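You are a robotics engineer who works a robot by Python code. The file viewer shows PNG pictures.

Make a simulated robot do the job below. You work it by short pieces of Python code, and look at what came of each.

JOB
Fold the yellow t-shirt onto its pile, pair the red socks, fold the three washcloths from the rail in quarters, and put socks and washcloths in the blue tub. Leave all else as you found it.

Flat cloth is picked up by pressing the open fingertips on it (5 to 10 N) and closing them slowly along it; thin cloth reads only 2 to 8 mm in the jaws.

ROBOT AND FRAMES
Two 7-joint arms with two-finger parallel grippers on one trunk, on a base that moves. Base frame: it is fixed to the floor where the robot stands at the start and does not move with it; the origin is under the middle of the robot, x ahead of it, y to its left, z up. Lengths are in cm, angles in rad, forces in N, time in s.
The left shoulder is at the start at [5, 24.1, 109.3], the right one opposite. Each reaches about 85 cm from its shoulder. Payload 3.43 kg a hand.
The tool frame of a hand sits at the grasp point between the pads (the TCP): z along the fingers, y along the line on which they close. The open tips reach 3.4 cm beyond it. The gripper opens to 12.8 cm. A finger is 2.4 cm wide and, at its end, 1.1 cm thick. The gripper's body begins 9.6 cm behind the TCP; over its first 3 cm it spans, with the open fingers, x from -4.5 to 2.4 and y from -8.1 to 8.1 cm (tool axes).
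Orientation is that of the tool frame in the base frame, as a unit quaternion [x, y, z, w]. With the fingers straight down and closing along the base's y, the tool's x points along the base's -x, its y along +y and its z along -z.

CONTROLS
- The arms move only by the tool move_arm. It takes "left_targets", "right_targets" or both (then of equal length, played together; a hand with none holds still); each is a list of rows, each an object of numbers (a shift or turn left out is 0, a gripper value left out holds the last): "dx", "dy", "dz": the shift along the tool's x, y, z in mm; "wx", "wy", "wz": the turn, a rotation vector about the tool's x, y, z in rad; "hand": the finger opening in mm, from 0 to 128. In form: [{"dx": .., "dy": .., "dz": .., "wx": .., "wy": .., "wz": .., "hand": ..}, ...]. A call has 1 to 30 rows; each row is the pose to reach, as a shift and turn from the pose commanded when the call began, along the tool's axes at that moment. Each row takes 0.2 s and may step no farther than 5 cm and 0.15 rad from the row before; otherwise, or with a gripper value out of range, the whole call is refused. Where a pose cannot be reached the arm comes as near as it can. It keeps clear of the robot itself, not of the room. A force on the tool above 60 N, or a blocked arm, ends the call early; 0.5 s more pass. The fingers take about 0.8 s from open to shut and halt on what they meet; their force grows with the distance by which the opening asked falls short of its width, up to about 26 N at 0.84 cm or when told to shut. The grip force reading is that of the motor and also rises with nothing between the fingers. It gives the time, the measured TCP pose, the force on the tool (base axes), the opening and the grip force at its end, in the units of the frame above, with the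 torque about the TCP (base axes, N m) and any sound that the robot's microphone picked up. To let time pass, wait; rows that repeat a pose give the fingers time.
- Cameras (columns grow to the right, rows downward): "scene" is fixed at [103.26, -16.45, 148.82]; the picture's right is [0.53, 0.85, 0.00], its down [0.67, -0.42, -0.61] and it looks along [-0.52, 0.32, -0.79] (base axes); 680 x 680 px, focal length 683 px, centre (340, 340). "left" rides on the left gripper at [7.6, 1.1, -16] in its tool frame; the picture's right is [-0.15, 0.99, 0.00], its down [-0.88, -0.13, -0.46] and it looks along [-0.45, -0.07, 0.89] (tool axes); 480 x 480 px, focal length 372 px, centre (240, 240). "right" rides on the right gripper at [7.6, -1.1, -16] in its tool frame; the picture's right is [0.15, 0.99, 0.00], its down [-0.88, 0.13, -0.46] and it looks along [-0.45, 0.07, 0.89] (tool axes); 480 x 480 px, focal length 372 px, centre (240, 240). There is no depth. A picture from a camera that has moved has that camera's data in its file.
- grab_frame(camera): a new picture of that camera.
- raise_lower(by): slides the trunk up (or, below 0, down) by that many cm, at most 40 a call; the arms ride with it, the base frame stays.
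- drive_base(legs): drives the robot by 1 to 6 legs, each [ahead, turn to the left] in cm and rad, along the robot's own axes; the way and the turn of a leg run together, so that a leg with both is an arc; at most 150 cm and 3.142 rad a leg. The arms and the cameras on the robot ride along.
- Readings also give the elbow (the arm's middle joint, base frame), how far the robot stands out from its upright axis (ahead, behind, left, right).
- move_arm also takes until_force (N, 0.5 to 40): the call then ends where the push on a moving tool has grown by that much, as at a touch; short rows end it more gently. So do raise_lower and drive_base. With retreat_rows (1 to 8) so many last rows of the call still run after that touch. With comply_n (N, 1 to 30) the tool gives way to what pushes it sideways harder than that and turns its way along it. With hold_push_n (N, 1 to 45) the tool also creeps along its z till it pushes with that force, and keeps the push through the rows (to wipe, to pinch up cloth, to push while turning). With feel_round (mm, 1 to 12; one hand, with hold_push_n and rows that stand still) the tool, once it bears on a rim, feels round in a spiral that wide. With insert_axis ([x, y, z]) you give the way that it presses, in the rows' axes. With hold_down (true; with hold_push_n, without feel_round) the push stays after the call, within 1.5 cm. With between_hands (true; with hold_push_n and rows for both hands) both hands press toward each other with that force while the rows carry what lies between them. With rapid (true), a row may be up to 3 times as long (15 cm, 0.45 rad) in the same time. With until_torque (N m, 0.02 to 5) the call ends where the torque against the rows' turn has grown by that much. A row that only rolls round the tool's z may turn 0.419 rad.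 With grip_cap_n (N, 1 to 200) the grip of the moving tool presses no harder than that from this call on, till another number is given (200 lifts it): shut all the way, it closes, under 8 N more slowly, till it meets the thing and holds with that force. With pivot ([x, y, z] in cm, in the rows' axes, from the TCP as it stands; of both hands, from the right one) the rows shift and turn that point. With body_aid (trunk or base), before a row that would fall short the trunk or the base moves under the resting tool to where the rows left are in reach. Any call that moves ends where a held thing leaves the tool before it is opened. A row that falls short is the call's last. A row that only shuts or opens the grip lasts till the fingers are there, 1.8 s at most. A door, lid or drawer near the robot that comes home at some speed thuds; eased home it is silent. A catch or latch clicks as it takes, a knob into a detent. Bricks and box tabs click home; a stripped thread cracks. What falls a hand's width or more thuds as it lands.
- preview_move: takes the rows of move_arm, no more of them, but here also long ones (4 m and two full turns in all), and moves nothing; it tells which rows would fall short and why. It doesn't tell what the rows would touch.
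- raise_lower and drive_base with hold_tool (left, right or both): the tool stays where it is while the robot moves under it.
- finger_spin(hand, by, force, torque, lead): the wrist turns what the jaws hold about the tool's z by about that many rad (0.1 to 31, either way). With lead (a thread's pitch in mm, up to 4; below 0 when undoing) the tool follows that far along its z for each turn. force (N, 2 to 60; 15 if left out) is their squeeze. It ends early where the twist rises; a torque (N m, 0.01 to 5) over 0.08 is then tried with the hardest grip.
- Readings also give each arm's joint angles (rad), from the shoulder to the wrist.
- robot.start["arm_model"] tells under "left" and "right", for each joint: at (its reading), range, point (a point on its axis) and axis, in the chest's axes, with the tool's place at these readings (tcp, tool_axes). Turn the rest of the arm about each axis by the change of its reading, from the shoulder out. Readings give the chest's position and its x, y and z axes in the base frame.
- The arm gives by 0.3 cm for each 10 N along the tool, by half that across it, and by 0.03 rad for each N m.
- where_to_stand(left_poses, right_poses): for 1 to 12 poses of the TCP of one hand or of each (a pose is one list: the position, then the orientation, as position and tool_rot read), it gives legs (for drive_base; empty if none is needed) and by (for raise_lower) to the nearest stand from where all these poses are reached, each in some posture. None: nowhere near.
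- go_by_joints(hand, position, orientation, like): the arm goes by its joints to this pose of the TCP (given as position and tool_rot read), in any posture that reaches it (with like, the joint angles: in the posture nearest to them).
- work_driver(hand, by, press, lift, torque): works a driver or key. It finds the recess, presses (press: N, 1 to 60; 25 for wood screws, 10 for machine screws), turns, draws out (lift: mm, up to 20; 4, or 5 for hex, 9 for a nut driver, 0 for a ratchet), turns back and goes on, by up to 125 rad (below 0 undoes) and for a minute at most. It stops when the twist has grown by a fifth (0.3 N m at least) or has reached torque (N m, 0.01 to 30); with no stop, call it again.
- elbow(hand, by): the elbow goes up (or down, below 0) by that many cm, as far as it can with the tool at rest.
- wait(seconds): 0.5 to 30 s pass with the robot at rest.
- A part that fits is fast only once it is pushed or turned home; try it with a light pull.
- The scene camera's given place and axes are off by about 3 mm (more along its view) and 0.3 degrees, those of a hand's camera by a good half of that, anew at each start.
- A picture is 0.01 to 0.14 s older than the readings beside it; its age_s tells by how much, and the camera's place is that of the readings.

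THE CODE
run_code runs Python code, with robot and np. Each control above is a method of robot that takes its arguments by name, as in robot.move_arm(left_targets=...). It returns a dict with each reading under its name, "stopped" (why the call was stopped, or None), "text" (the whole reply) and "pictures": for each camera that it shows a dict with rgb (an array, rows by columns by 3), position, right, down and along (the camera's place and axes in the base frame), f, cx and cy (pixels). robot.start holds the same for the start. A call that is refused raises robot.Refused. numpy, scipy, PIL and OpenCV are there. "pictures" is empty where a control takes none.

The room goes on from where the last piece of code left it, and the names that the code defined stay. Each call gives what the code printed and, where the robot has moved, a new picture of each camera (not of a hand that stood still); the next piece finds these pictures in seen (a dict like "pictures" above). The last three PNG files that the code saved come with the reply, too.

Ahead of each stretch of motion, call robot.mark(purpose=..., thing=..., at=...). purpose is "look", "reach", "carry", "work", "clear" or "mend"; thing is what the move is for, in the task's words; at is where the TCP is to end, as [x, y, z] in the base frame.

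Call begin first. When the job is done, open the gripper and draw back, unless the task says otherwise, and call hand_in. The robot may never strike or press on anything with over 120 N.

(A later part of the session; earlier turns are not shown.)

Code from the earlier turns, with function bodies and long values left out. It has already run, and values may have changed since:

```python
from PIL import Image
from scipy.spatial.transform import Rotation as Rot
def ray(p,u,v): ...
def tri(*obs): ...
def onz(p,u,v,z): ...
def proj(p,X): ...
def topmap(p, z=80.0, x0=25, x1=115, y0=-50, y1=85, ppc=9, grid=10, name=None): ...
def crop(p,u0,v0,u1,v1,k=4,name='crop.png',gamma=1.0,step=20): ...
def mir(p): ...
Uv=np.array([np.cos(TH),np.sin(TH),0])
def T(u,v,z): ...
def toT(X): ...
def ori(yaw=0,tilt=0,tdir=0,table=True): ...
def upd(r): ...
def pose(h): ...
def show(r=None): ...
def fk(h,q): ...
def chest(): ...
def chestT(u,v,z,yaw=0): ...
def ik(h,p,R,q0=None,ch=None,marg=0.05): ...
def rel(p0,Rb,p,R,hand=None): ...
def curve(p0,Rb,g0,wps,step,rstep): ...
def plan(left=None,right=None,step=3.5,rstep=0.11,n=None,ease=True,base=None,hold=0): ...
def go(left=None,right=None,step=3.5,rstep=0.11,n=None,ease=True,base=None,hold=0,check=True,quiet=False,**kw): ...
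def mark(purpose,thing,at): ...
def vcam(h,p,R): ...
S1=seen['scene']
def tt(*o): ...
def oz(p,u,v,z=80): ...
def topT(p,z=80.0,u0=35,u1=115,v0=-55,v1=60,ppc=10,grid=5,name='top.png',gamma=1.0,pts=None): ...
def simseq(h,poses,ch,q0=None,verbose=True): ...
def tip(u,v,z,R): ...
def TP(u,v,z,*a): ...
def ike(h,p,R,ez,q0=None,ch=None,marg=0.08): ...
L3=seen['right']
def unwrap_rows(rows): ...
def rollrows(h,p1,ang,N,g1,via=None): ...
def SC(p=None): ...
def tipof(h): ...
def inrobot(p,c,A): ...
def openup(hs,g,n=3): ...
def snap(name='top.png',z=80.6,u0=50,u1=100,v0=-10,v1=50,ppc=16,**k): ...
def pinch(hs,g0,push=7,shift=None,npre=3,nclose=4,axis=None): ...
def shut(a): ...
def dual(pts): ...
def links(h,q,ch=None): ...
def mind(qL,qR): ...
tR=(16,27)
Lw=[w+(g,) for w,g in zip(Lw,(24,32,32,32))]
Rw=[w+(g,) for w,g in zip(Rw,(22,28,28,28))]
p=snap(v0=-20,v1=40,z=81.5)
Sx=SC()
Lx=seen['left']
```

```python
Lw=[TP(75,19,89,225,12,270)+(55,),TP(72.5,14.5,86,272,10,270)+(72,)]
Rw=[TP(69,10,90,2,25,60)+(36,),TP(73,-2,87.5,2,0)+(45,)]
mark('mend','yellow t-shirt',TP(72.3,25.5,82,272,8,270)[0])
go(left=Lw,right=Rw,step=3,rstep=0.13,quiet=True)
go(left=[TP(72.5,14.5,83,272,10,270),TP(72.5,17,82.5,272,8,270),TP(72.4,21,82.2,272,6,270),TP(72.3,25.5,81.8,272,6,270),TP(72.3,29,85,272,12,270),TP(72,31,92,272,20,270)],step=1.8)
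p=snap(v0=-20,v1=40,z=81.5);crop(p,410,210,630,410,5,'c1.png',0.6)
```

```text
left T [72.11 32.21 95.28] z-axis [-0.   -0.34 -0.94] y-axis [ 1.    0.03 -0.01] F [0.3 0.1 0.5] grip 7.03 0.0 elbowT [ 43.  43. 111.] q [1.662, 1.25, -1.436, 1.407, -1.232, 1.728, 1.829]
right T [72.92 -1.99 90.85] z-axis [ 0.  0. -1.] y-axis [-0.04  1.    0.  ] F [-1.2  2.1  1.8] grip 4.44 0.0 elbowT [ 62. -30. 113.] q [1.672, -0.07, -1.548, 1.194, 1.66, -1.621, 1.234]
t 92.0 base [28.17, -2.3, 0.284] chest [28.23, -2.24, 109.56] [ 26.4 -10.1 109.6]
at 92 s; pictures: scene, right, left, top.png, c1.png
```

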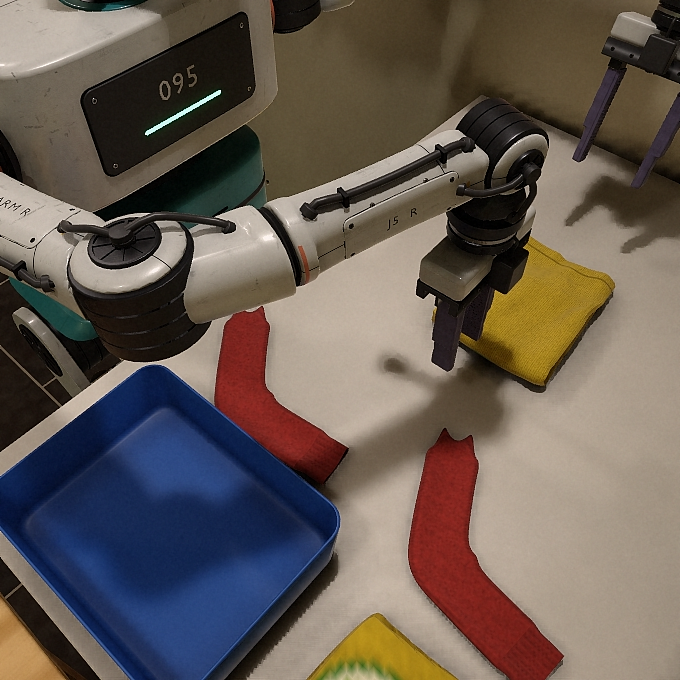

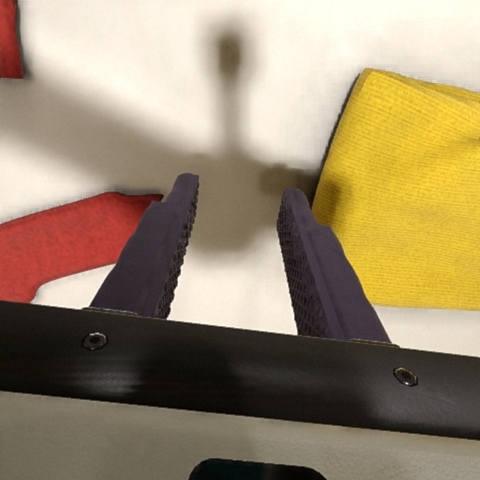

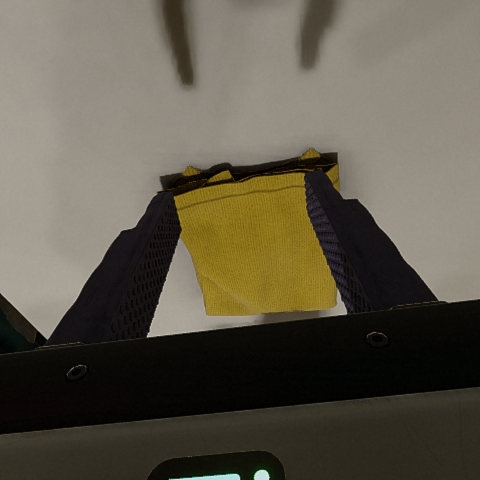

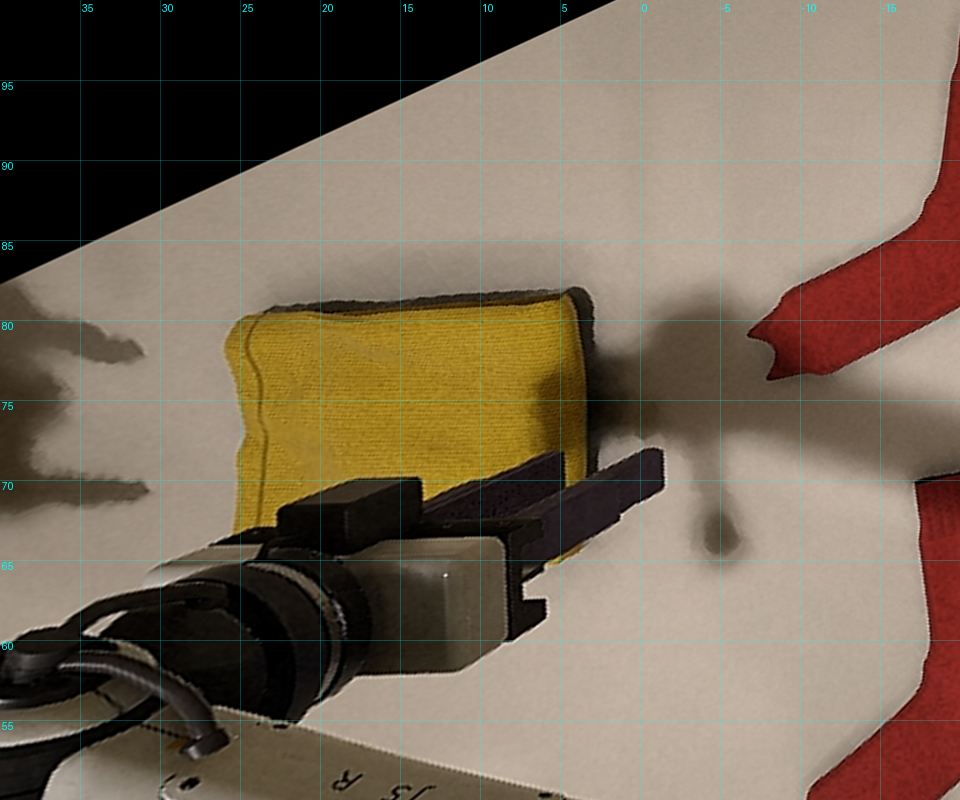

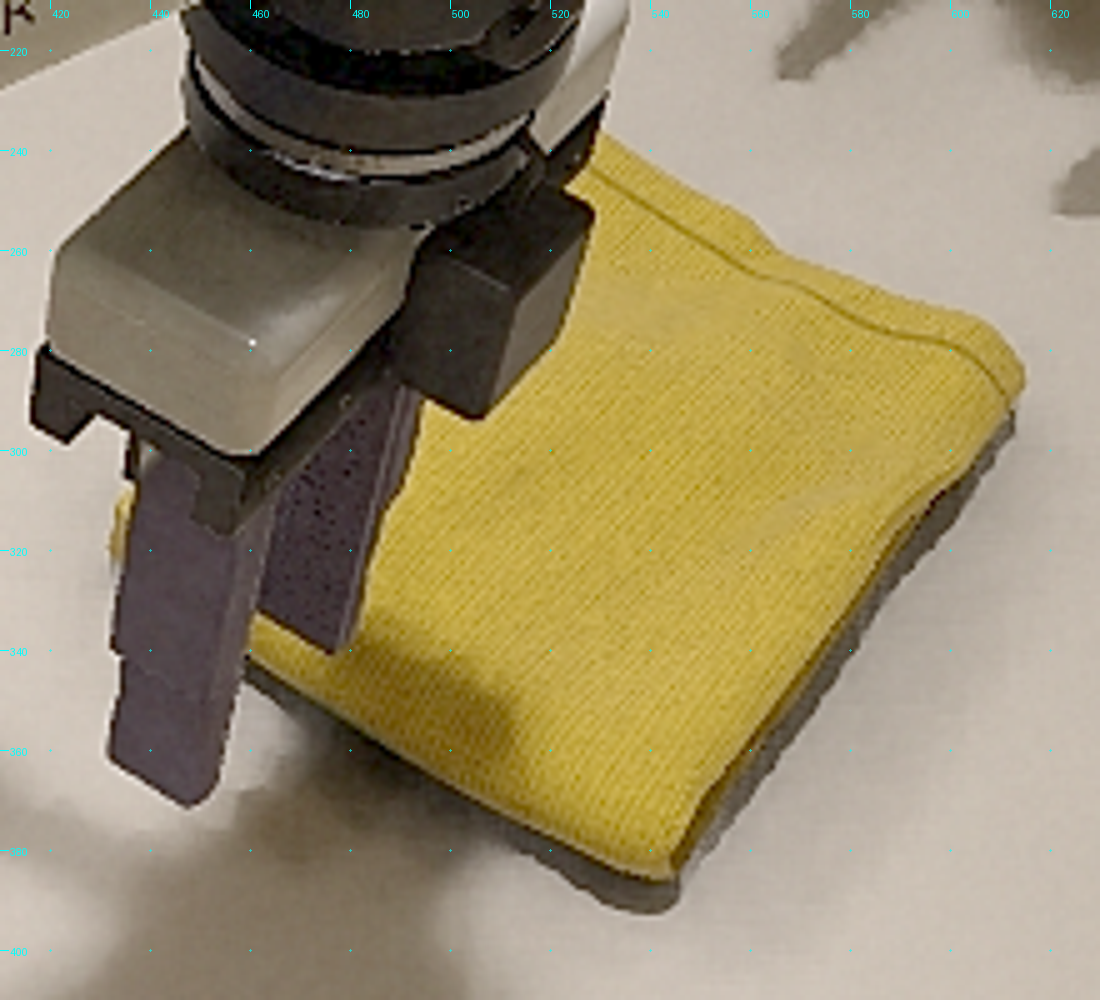

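```python
def Rro(R,deg): return Rot.from_rotvec(Uv*np.radians(deg))*R
RR=Rro(ori(1,0),10);pR=tip(73.2,5.2,81.3,RR)
mark('reach','yellow t-shirt',pR)
go(right=[(tip(73.2,4.6,84.8,RR),RR,46),(pR,RR,46)],step=2.2,quiet=True)
r=pinch(['right'],46,push=8,nclose=6,npre=4)
crop(robot.grab_frame(camera='right')['pictures']['right'],150,60,400,320,4,'c2.png',0.8,20)
p=snap(v0=-20,v1=40,z=81.5);crop(p,410,210,630,410,5,'c1.png',0.6)
```

```text
left T [72.07 32.2  95.26] z-axis [-0.   -0.34 -0.94] y-axis [ 1.    0.03 -0.01] F [0.5 0.3 0.2] grip 7.03 0.0 elbowT [ 43.  43. 111.] q [1.703, 1.251, -1.491, 1.407, -1.216, 1.717, 1.826]
right T [73.18  4.83 84.13] z-axis [-0.    0.18 -0.98] y-axis [-0.02  0.98  0.18] F [0.2 1.7 9.1] grip 0.73 19.1 elbowT [ 62. -27. 108.] q [1.52, -0.168, -1.571, 1.075, 1.581, -1.386, 1.215]
t 98.3 base [28.17, -2.3, 0.284] chest [28.2, -2.26, 109.47] [ 26.4 -10.2 109.5]
{'right': array([73.18,  5.43, 80.78])}
at 98 s; pictures: scene, right, c2.png, top.png, c1.png
```

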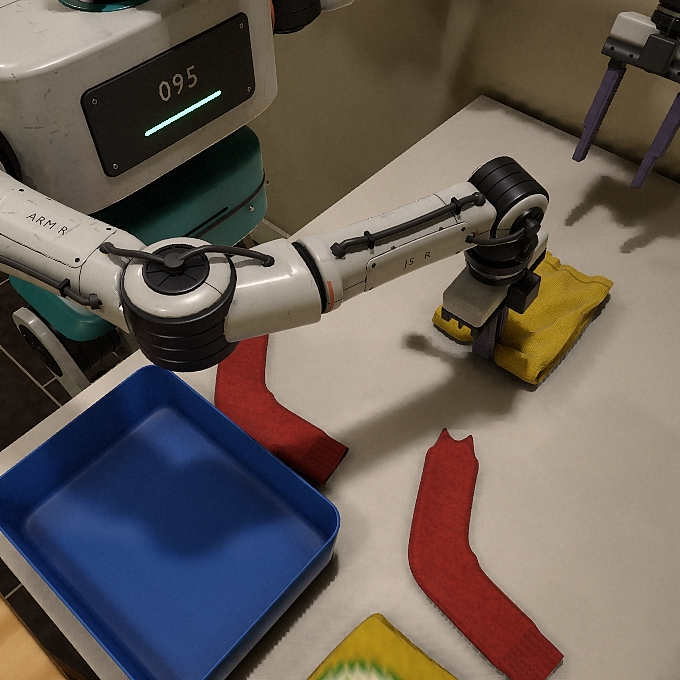

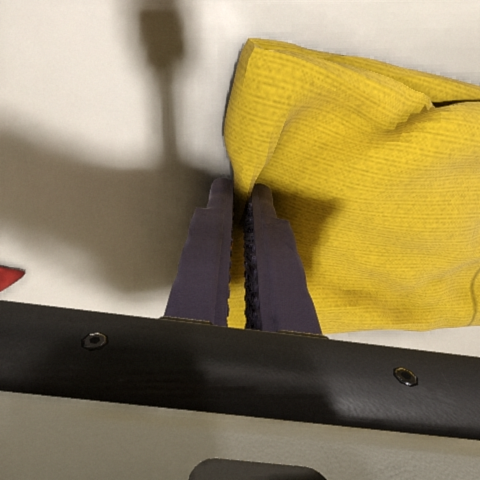

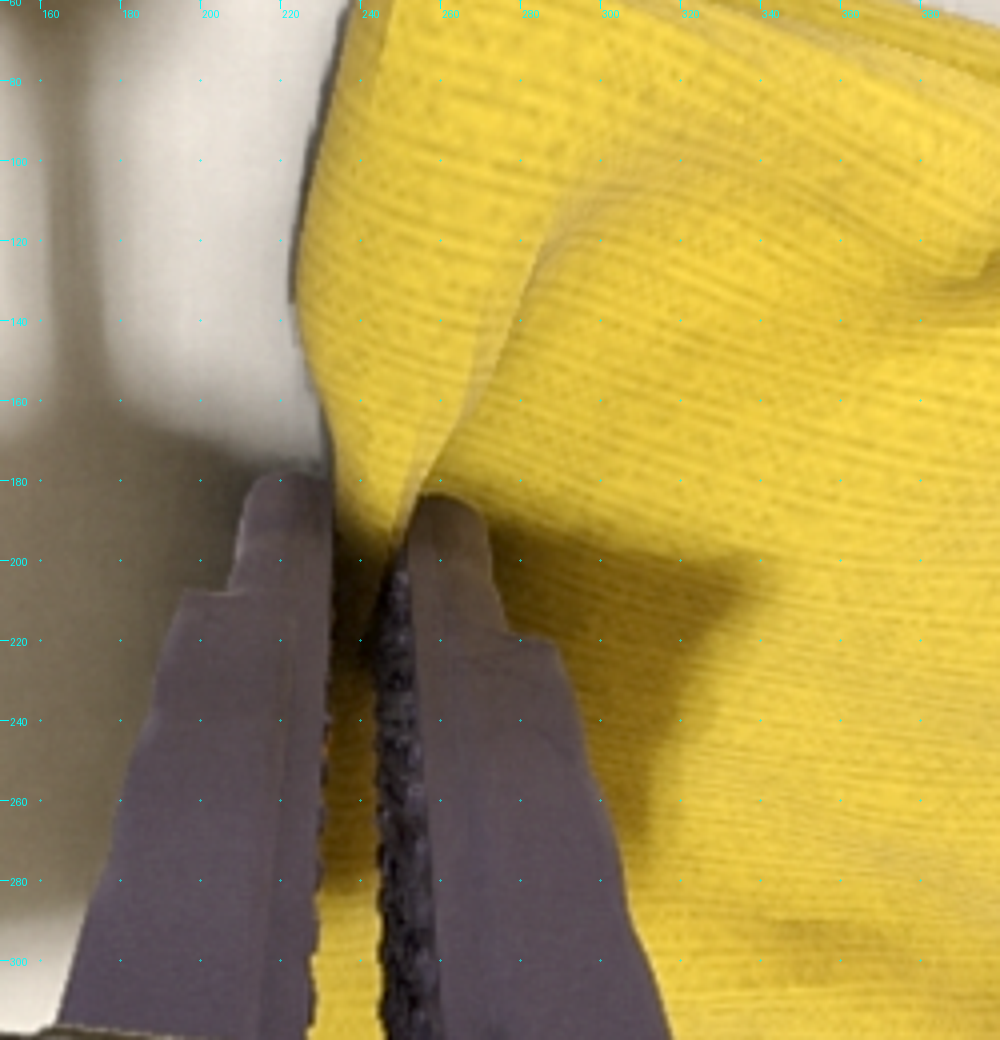

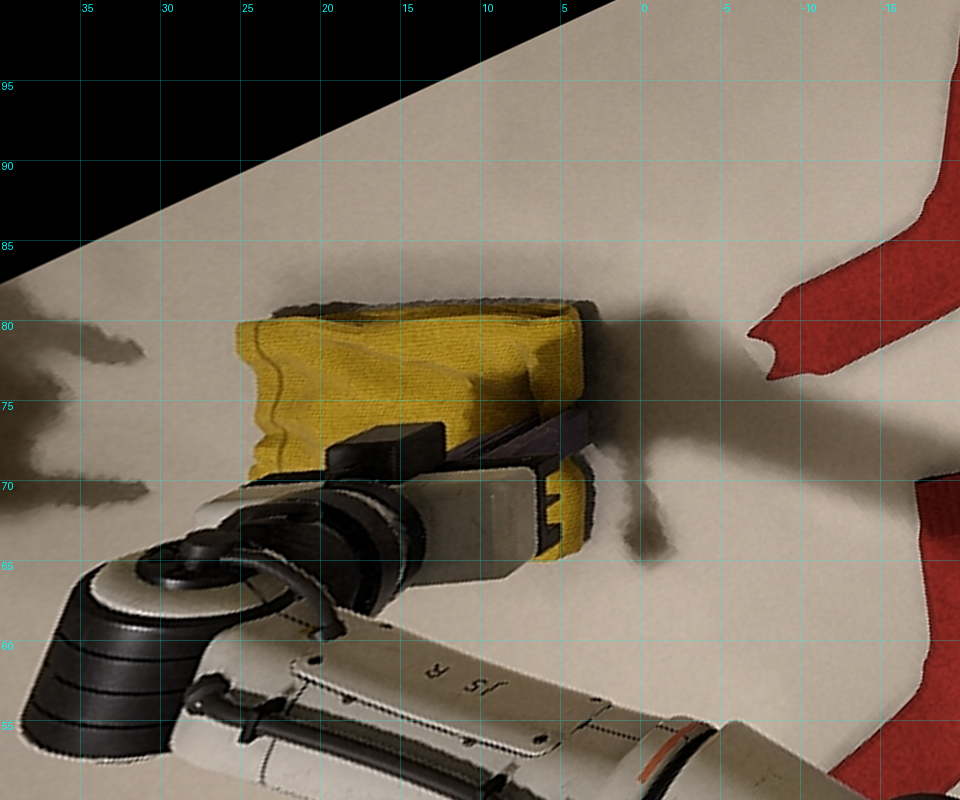

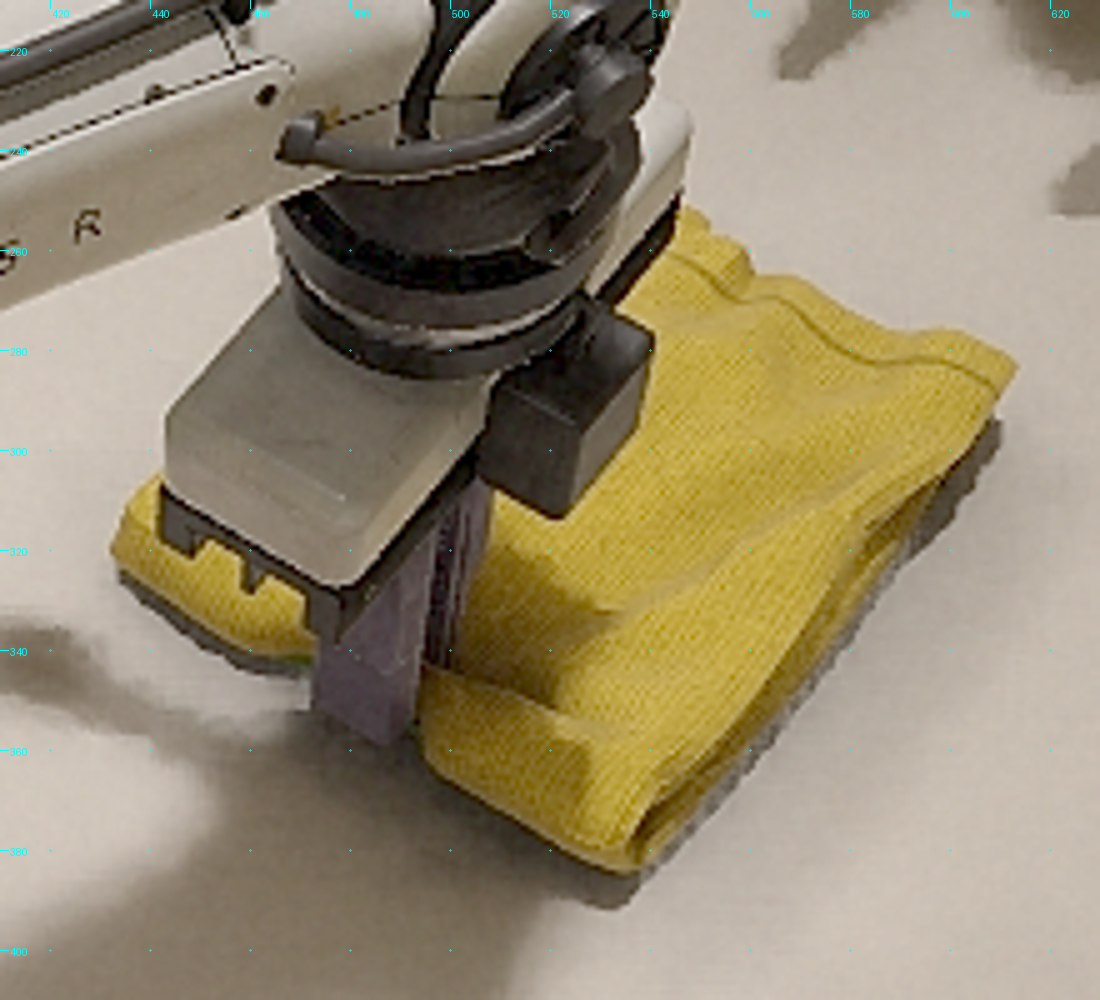

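```python
R1=Rro(ori(1,0),20);R2=Rro(ori(10,12,0),20);R3=ori(35,32,50)
Rw=[(tip(73.3,6,86,R1),R1,0),(tip(74.5,6,96,R2),R2,0),(tip(78,2,105.5,R3),R3,0)]
a=shut(plan(right=Rw,step=2.5));print(len(a['right_targets']),robot.preview_move(**a)['text'])
mark('carry','yellow t-shirt',TP(86.5,-37.4,85.5,90,45,0)[0])
r=upd(robot.move_arm(**a));show(r)
p=robot.grab_frame(camera='scene')['pictures']['scene'];crop(p,420,120,680,440,3,'c1.png',0.6)
M=robot.grab_frame(camera='left')['pictures']['left']
```

```text
13 every row is in reach
left T [72.11 32.22 95.24] z-axis [-0.   -0.34 -0.94] y-axis [ 1.    0.03 -0.02] F [ 0.   0.7 -0.3] grip 7.03 0.1 elbowT [ 43.  43. 111.] q [1.703, 1.251, -1.489, 1.407, -1.216, 1.719, 1.826]
right T [ 77.     0.58 108.02] z-axis [ 0.34  0.4  -0.85] y-axis [-0.59  0.79  0.14] F [ 1.1 -0.2  0.6] grip 0.66 17.1 elbowT [ 61. -36. 118.] q [1.848, 0.129, -1.323, 1.419, 1.552, -1.391, 0.742]
t 101.5 base [28.17, -2.3, 0.284] chest [28.24, -2.23, 109.45] [ 26.5 -10.1 109.4]
at 102 s; pictures: scene, right, c1.png
```

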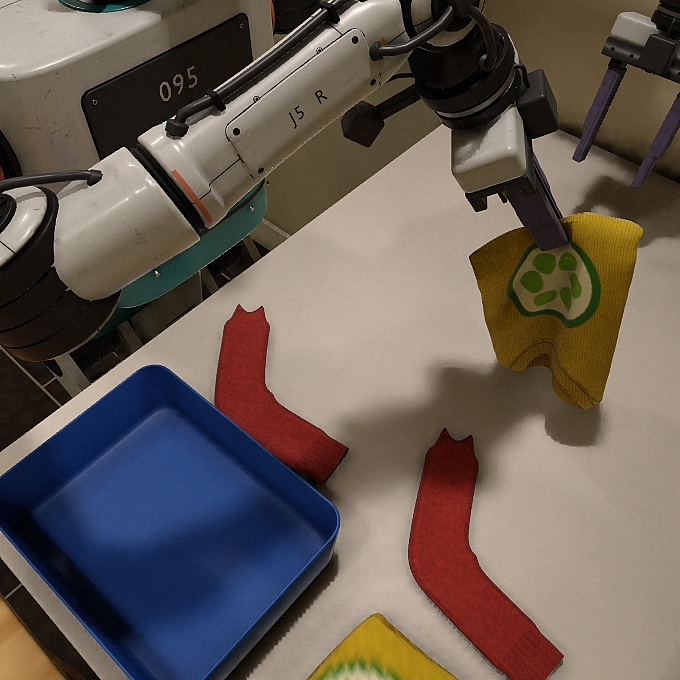

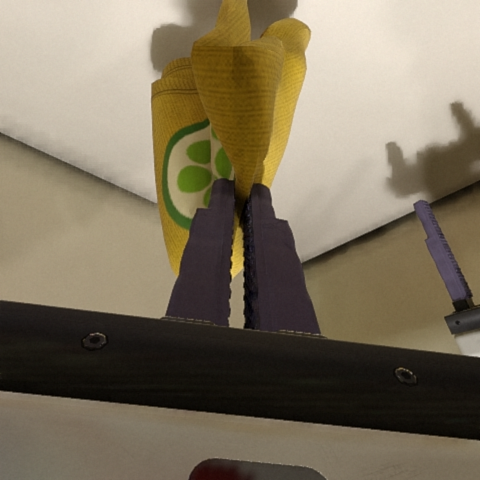

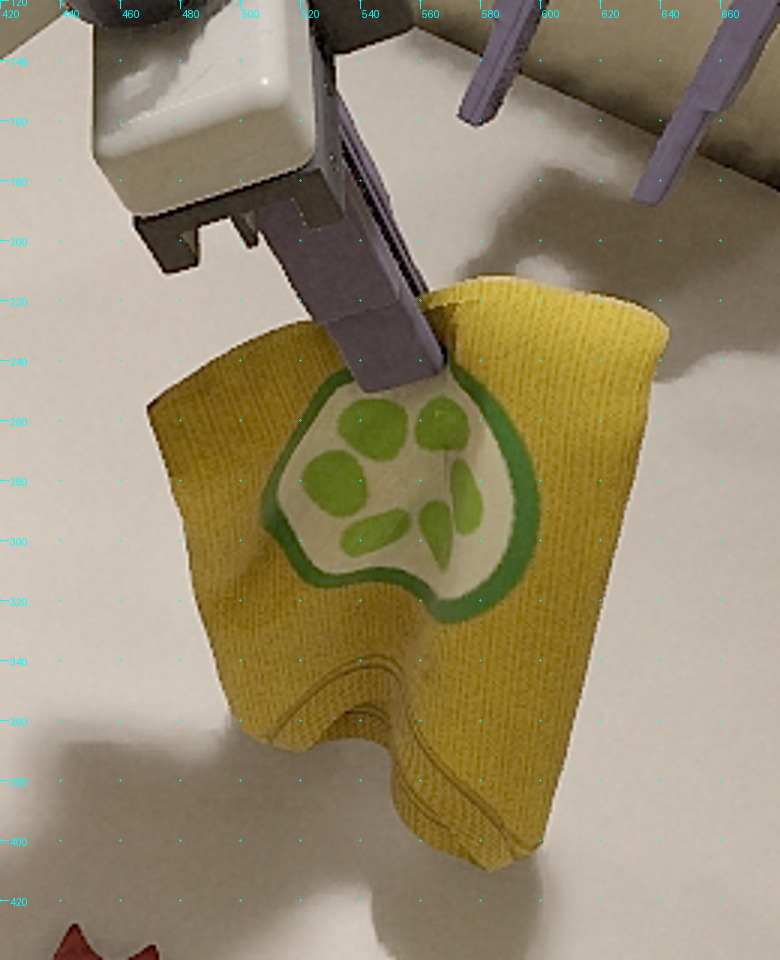

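```python
Rw=[TP(90,-14,107.5,60,42,25),TP(100,-31,107.3,83,55,6),TP(103.5,-37.4,106.3,90,60,0)]
go(right=Rw,step=2.6)
Rx=robot.grab_frame(camera='right')['pictures']['right']
Image.fromarray(Rx['rgb'][:330]).resize((1200,825),Image.LANCZOS).save('c1.png')
```

```text
left T [72.11 32.21 95.25] z-axis [-0.   -0.34 -0.94] y-axis [ 1.    0.03 -0.02] F [0.1 1.1 0.5] grip 7.03 0.0 elbowT [ 43.  43. 111.] q [1.702, 1.251, -1.491, 1.407, -1.216, 1.717, 1.824]
right T [100.64 -37.33 108.04] z-axis [ 0.86  0.   -0.5 ] y-axis [-0.5  -0.   -0.86] F [ 0.7 -0.1 -0.1] grip 0.63 16.2 elbowT [ 55. -53. 115.] q [1.78, 0.733, -1.571, 1.361, 0.995, -0.927, -0.747]
t 107.7 base [28.17, -2.3, 0.284] chest [28.24, -2.24, 109.54] [ 26.5 -10.1 109.5]
at 108 s; pictures: scene, right, c1.png
```

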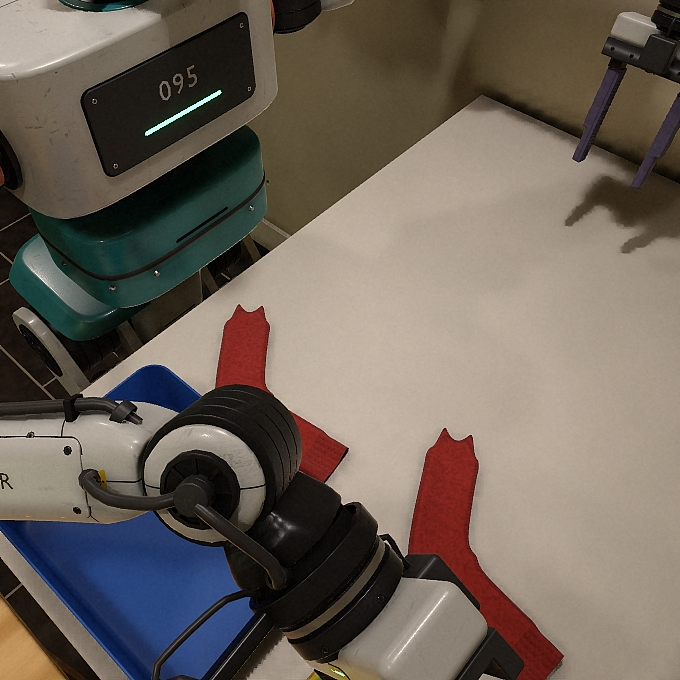

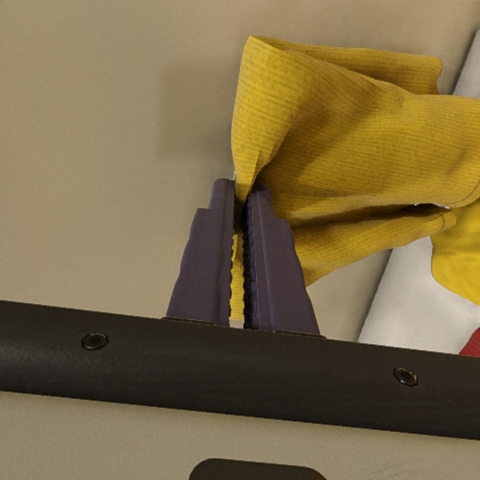

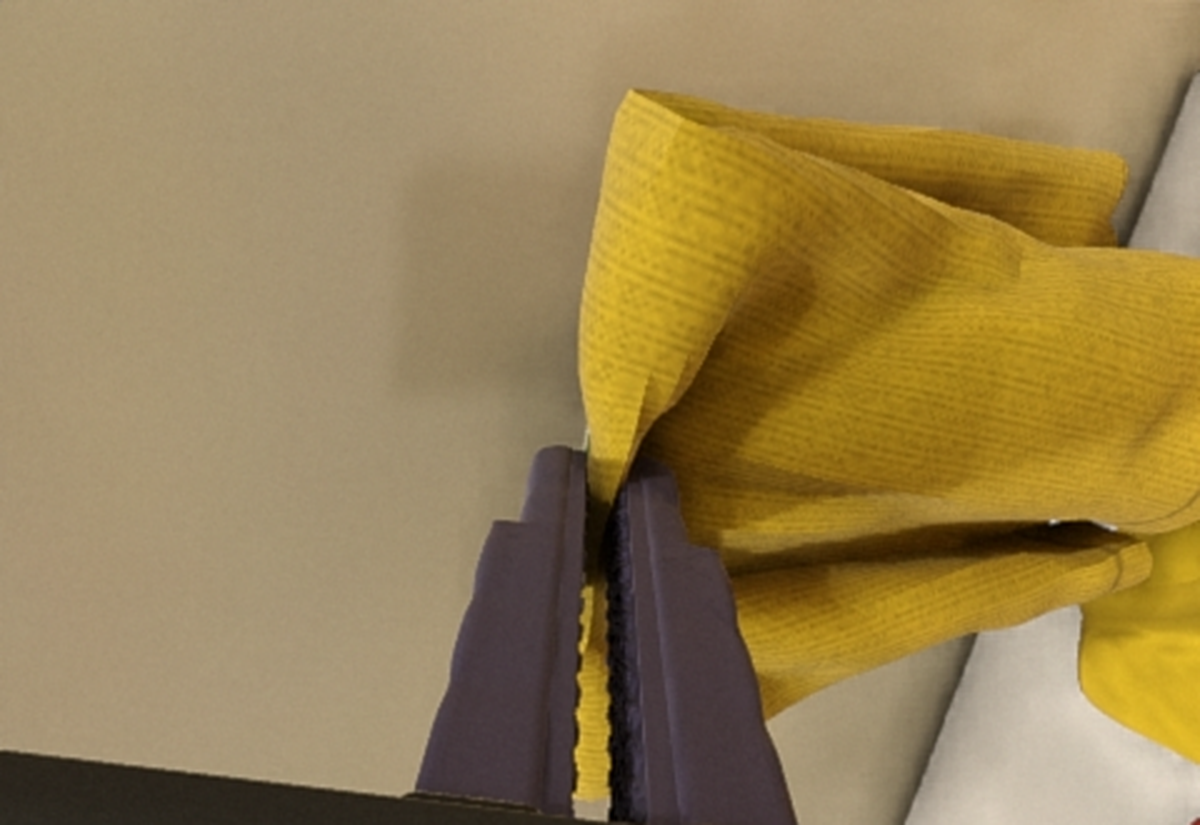

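```python
for n,(u,v) in dict(foldR=(253,37),chestR=(442,62),chestR2=(446,97),hemMid=(470,212),hemL=(457,223),hemR=(479,102),pileFL=(433,268)).items():
    o,d=ray(Rx,u,v)
    print(n,[oz(Rx,u,v,z).tolist() for z in ((106,104,102) if n=='foldR' else (90,88,86,83))])
print(toT(Rx['position']))
```

```text
foldR [[105.1, -45.6, 106.0], [108.4, -45.8, 104.0], [111.6, -45.9, 102.0]]
chestR [[105.5, -46.3, 90.0], [106.8, -46.4, 88.0], [108.2, -46.5, 86.0], [110.2, -46.7, 83.0]]
chestR2 [[104.2, -44.2, 90.0], [105.5, -44.1, 88.0], [106.7, -44.1, 86.0], [108.6, -44.0, 83.0]]
hemMid [[99.4, -37.4, 90.0], [100.3, -36.9, 88.0], [101.2, -36.3, 86.0], [102.5, -35.5, 83.0]]
hemL [[99.9, -36.4, 90.0], [100.9, -35.7, 88.0], [101.8, -35.1, 86.0], [103.2, -34.1, 83.0]]
hemR [[101.9, -44.3, 90.0], [102.9, -44.2, 88.0], [104.0, -44.2, 86.0], [105.6, -44.1, 83.0]]
pileFL [[100.2, -32.4, 90.0], [101.1, -31.5, 88.0], [102.1, -30.5, 86.0], [103.5, -29.1, 83.0]]
[ 87.4920927  -45.02872101 116.9       ]
at 108 s; pictures: none, as the robot has not moved
```

```python
Rw=[TP(105.8,-37.3,105,90,61,0),TP(105.8,-37.3,102.8,90,62,0),TP(101,-37.3,101.3,90,62,0),TP(95,-37.3,98.3,90,60,0),TP(90,-37.3,93.5,90,55,0),TP(86.8,-37.3,88.7,90,50,0),TP(85.6,-37.3,85.8,90,47,0)]
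go(right=Rw,step=1.9)
Rx=robot.grab_frame(camera='right')['pictures']['right']
topT(Rx,z=85,u0=76,u1=113,v0=-55,v1=-20,ppc=26,grid=5,name='c2.png')
```

```text
left T [72.12 32.21 95.24] z-axis [-0.   -0.34 -0.94] y-axis [ 1.    0.03 -0.02] F [1.  0.8 0.2] grip 7.03 0.0 elbowT [ 43.  43. 111.] q [1.709, 1.25, -1.487, 1.403, -1.216, 1.726, 1.827]
right T [ 83.21 -37.28  88.14] z-axis [ 0.73 -0.   -0.68] y-axis [-0.68  0.   -0.73] F [ 0.7 -0.2  0.9] grip 0.63 16.0 elbowT [ 48. -61. 109.] q [1.552, 1.087, -1.716, 2.056, 0.712, -1.049, -0.325]
t 114.4 base [28.17, -2.3, 0.284] chest [28.24, -2.23, 109.17] [ 26.5 -10.1 109.2]
at 114 s; pictures: scene, right, c2.png
```

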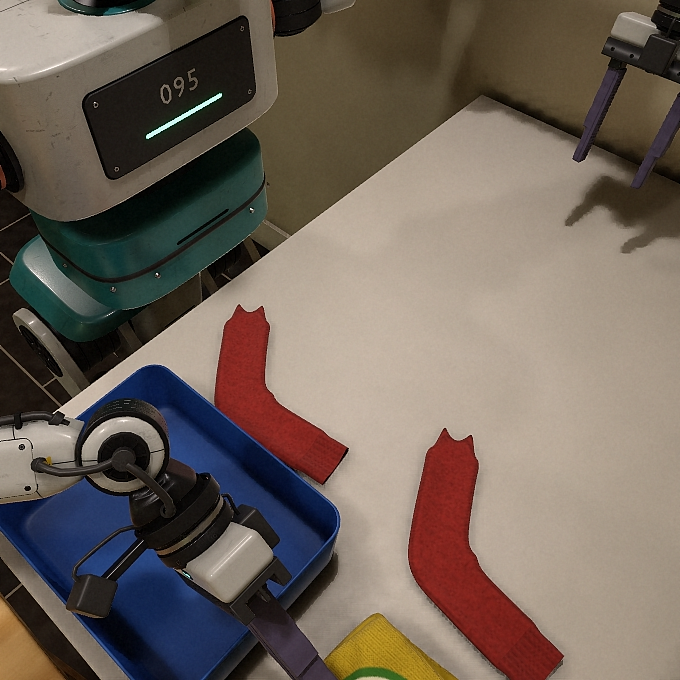

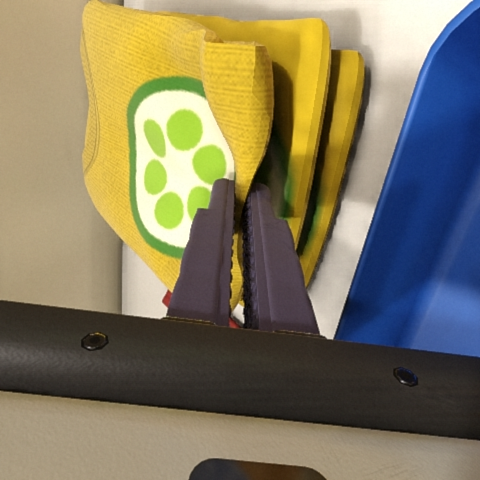

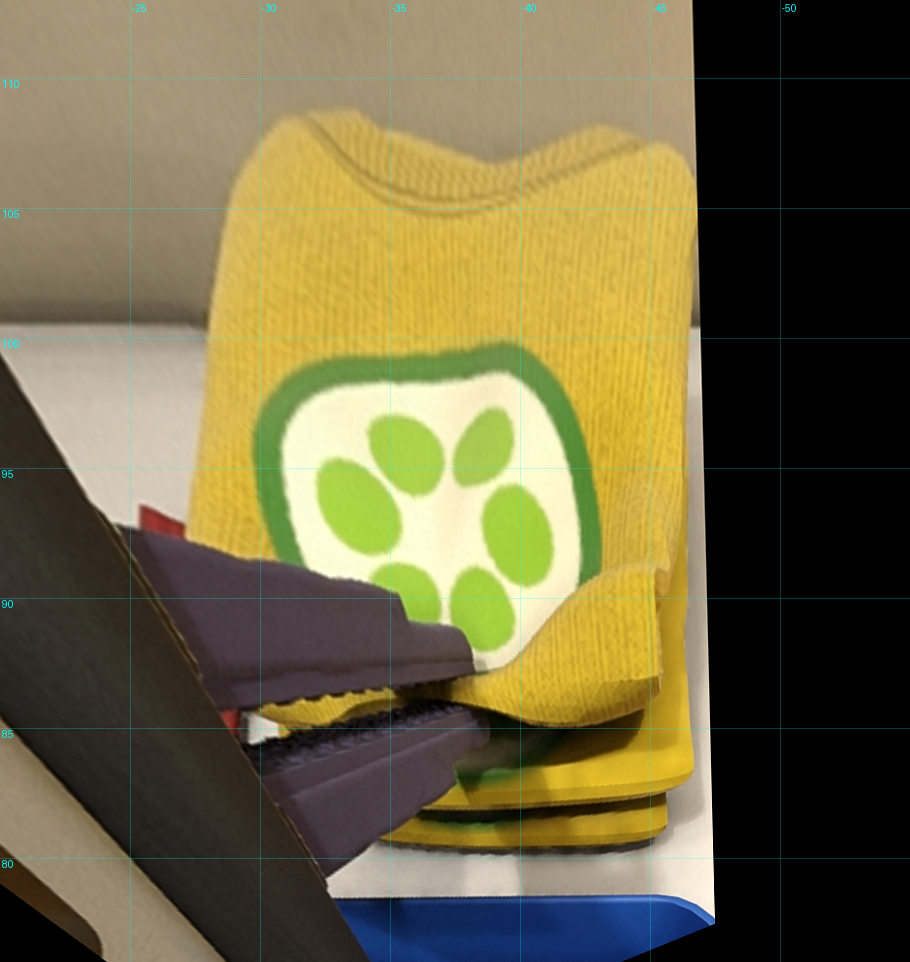

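```python
Rw=[TP(85.4,-37.3,86.3,90,47,0)+(26,),TP(83,-37.3,87.6,90,47,0)+(30,),TP(81.5,-37,92,90,44,0)+(30,),TP(84,-33,101,85,34,0)+(34,)]
mark('clear','yellow t-shirt',Rw[-1][0])
go(right=Rw,step=2.0)
Rx2=robot.grab_frame(camera='right')['pictures']['right']
topT(Rx2,z=85.5,u0=76,u1=113,v0=-55,v1=-20,ppc=26,grid=5,name='c2.png')
```

```text
left T [72.12 32.21 95.23] z-axis [-0.   -0.34 -0.94] y-axis [ 1.    0.03 -0.02] F [-0.2  1.1 -0.8] grip 7.03 0.2 elbowT [ 43.  43. 111.] q [1.717, 1.251, -1.508, 1.407, -1.213, 1.716, 1.824]
right T [ 82.02 -32.99 103.75] z-axis [ 0.56 -0.   -0.83] y-axis [-0.83  0.09 -0.56] F [-0.2 -0.9 -0.4] grip 3.22 0.0 elbowT [ 52. -57. 116.] q [1.894, 0.874, -1.527, 1.854, 1.354, -1.464, -0.496]
t 117.0 base [28.17, -2.3, 0.284] chest [28.24, -2.22, 109.42] [ 26.5 -10.1 109.4]
at 117 s; pictures: scene, right, c2.png
```

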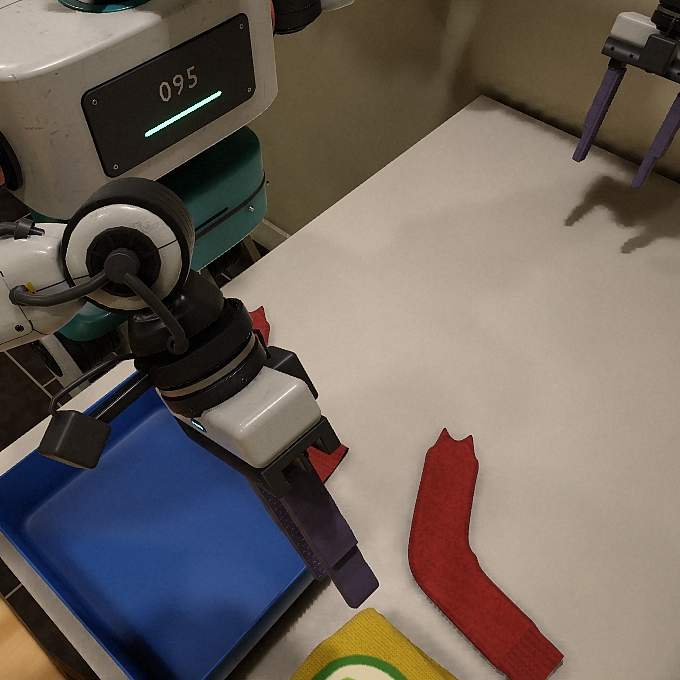

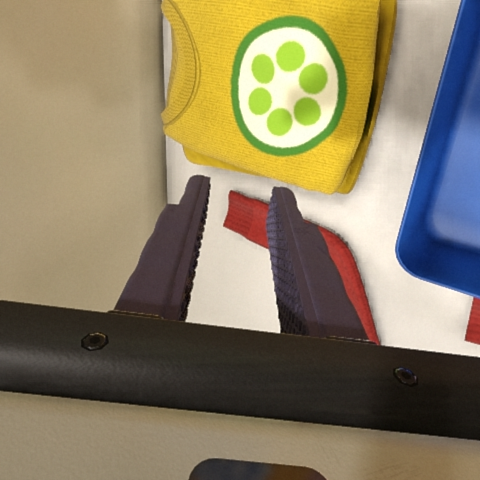

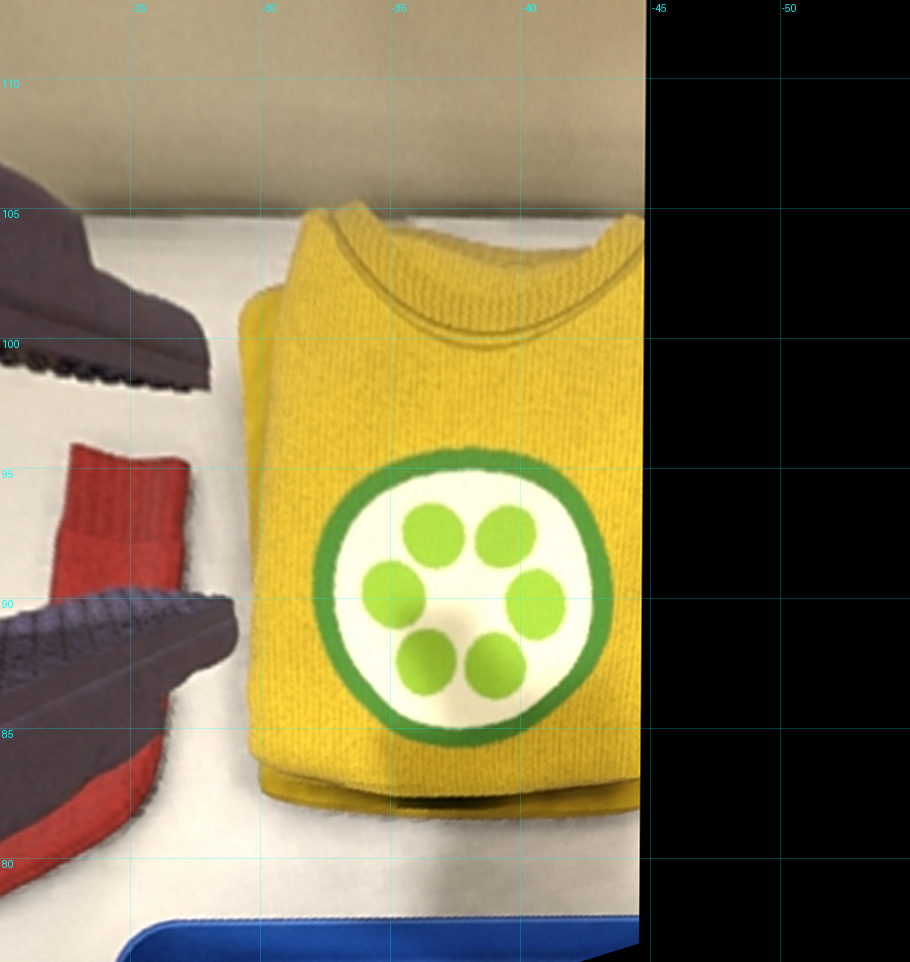

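```python
print('print near',tt((SC(),362,656),(Rx2,345,103)))
topT(SC(S1),z=80.5,u0=40,u1=104,v0=-32,v1=2,ppc=17,grid=2,name='top.png')
Sx=SC(S1)
k1=np.array([oz(Sx,*a,80.5)[:2] for a in[(349,447),(324,484),(268,389),(263,306),(239,304)]])
k2=np.array([oz(Sx,*a,80.5)[:2] for a in[(564,657),(533,690),(472,549),(472,434),(445,428)]])
k2[1]=oz(L3,321,94,80.5)[:2]
print(k1,k2)
def rigid(A,B):
    a=A.mean(0);b=B.mean(0);H=(A-a).T@(B-b);th=np.arctan2(H[0,1]-H[1,0],H[0,0]+H[1,1]);R=np.array([[np.cos(th),-np.sin(th)],[np.sin(th),np.cos(th)]])
    return np.degrees(th),lambda X:(np.asarray(X)-a)@R.T+b
ang,f21=rigid(k2,k1);print(ang,(f21(k2)-k1).round(1))
```

```text
print near (array([ 85.1, -35.3,  84.7]), array([2.16, 2.16]))
[[ 69.4 -16.6]
 [ 70.4 -21.8]
 [ 57.  -17.1]
 [ 47.1  -8.4]
 [ 44.5 -10.2]] [[ 98.9 -19.8]
 [ 98.2 -24.8]
 [ 86.6 -17. ]
 [ 78.8  -5.9]
 [ 76.   -7.3]]
14.274162077612084 [[ 0.3 -0.1]
 [-0.1  0. ]
 [ 0.1  0. ]
 [-0.3  0.2]
 [-0.  -0.1]]
at 117 s; pictures: top.png
```

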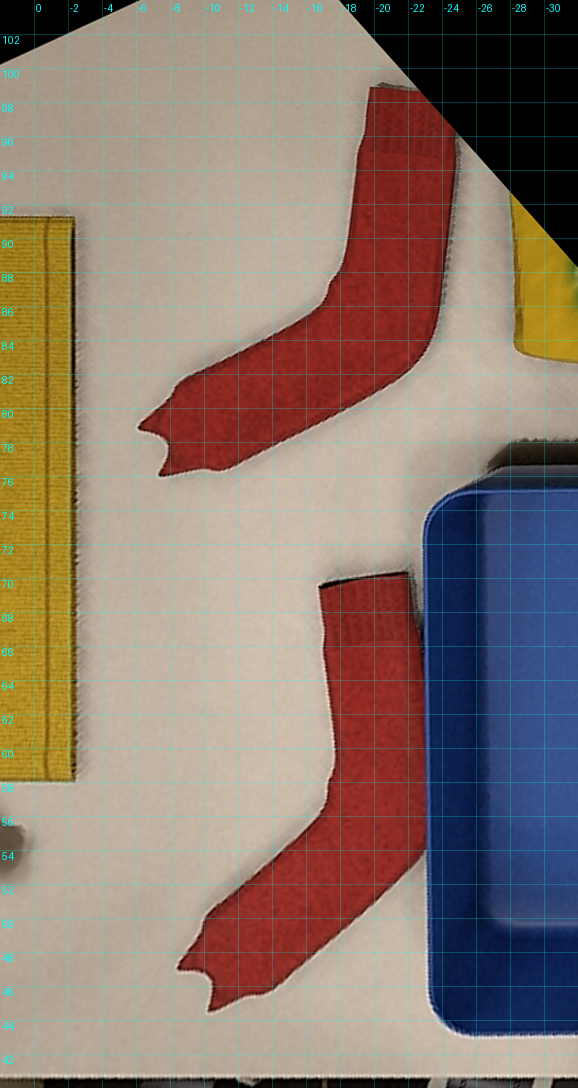

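```python
Lw=[TP(77,5,91,180,18,285)+(45,),TP(80.3,-12.4,84.5,118,17,298)+(32,)]
Rw=[TP(92,-26,93,140,22,-5)+(32,),TP(95.3,-21.9,84.5,173,17,-7)+(32,)]
a=plan(left=Lw,right=Rw,step=3.5,rstep=0.135);print(len(a['left_targets']),robot.preview_move(**a)['text'])
mark('reach','red socks',Rw[-1][0])
go(left=Lw,right=Rw,step=3.5,rstep=0.135)
topT(robot.grab_frame(camera='left')['pictures']['left'],z=80.6,u0=70,u1=92,v0=-24,v1=0,ppc=30,grid=2,name='c1.png',gamma=0.6,pts=[(79.9,-11.6)])
topT(robot.grab_frame(camera='right')['pictures']['right'],z=80.6,u0=82,u1=106,v0=-36,v1=-10,ppc=30,grid=2,name='c2.png',pts=[(94.3,-21.8)])
```

```text
22 every row is in reach
left T [ 79.79 -11.56  87.93] z-axis [ 0.14 -0.26 -0.95] y-axis [-0.88 -0.47 -0.  ] F [ 0.3  0.9 -0.2] grip 3.33 0.0 elbowT [ 62.  21. 109.] q [1.559, 0.284, -1.52, 1.41, -1.602, 1.314, 0.04]
right T [ 94.33 -21.77  87.78] z-axis [ 0.3  -0.03 -0.95] y-axis [-0.12 -0.99 -0.  ] F [0.4 0.2 2. ] grip 3.22 0.1 elbowT [ 62. -38. 111.] q [1.62, 0.176, -1.651, 0.831, 1.44, -1.335, -2.342]
t 122.2 base [28.17, -2.3, 0.284] chest [28.23, -2.24, 109.41] [ 26.4 -10.1 109.4]
at 122 s; pictures: scene, right, left, c1.png, c2.png
```

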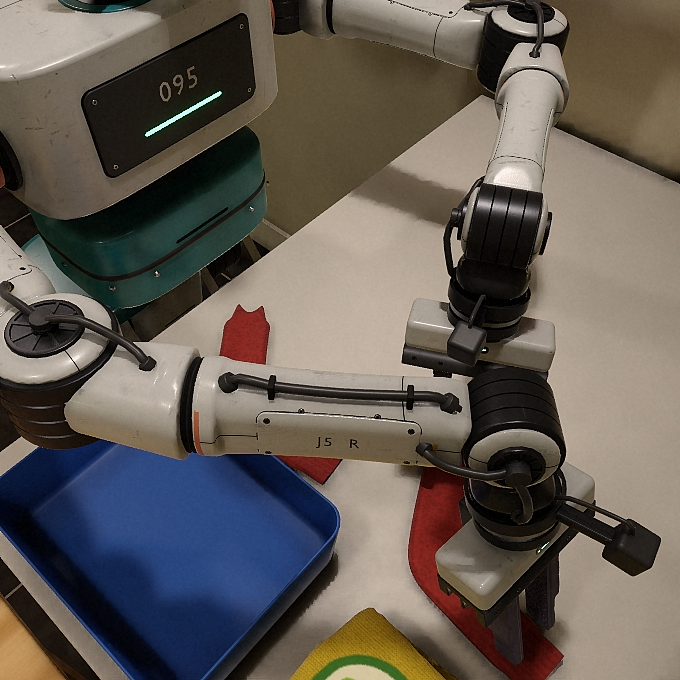

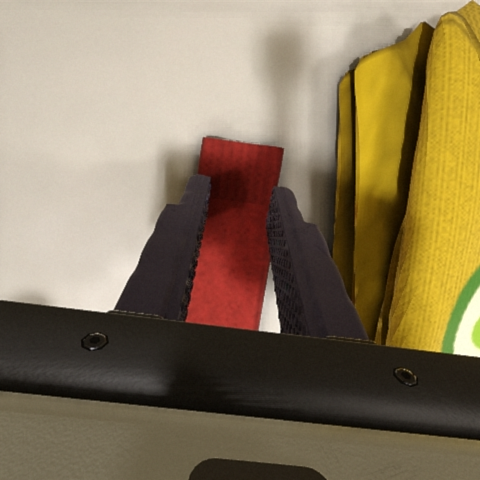

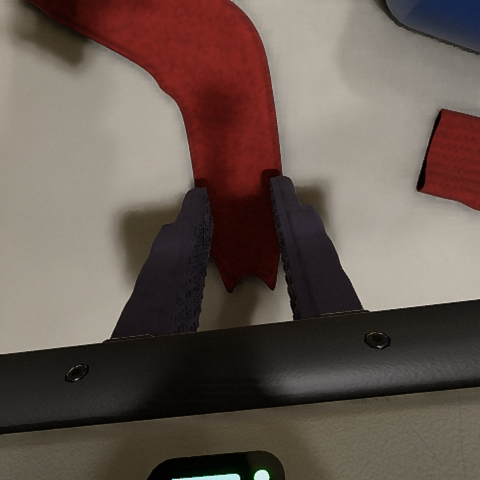

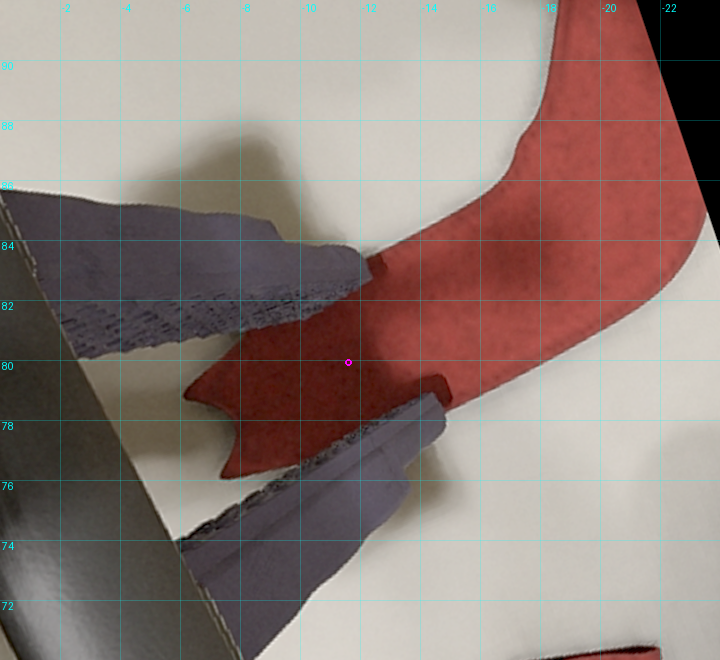

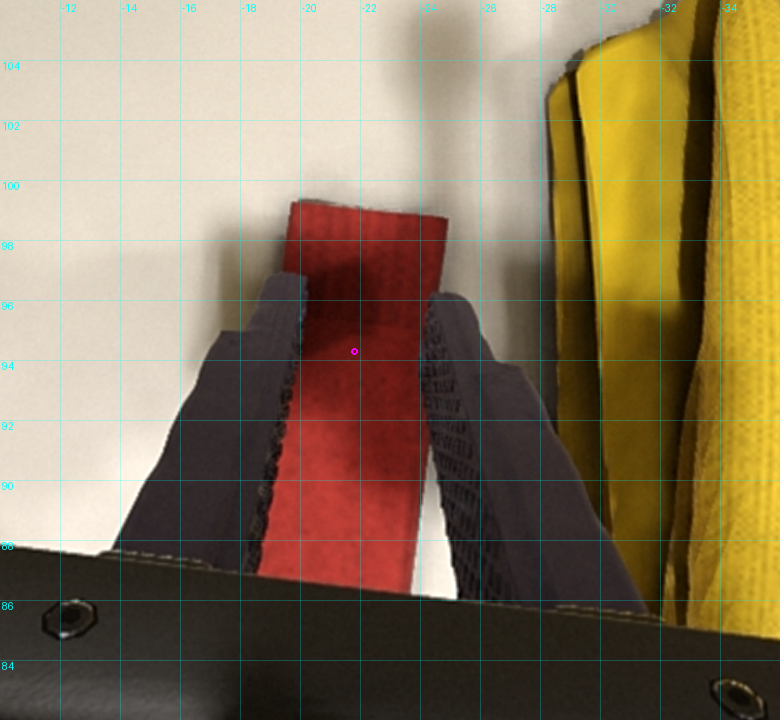

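```python
pL,RL=TP(80.4,-12.5,81.2,118,17,298);pR,RR=TP(95.3,-21.9,81.2,173,17,-7)
go(left=[(pL,RL)],right=[(pR,RR)],n=3,quiet=True)
r=pinch(['left','right'],33,push=7,nclose=5)
```

```text
left T [ 80.1  -11.91  83.79] z-axis [ 0.14 -0.26 -0.95] y-axis [-0.88 -0.47 -0.  ] F [-1.   0.2  7.3] grip 0.32 26.6 elbowT [ 62.  20. 107.] q [1.485, 0.264, -1.56, 1.372, -1.658, 1.243, 0.031]
right T [ 94.58 -21.71  83.75] z-axis [ 0.29 -0.04 -0.96] y-axis [-0.13 -0.99  0.  ] F [-2.2 -0.2  7.1] grip 0.28 24.8 elbowT [ 62. -37. 109.] q [1.545, 0.143, -1.669, 0.766, 1.417, -1.271, -2.353]
t 127.0 base [28.17, -2.3, 0.284] chest [28.11, -2.26, 109.85] [ 26.3 -10.1 109.8]
{'left': array([ 80.58, -12.81,  80.54]), 'right': array([ 95.57, -21.84,  80.5 ])}
at 127 s; pictures: scene, right, left
```

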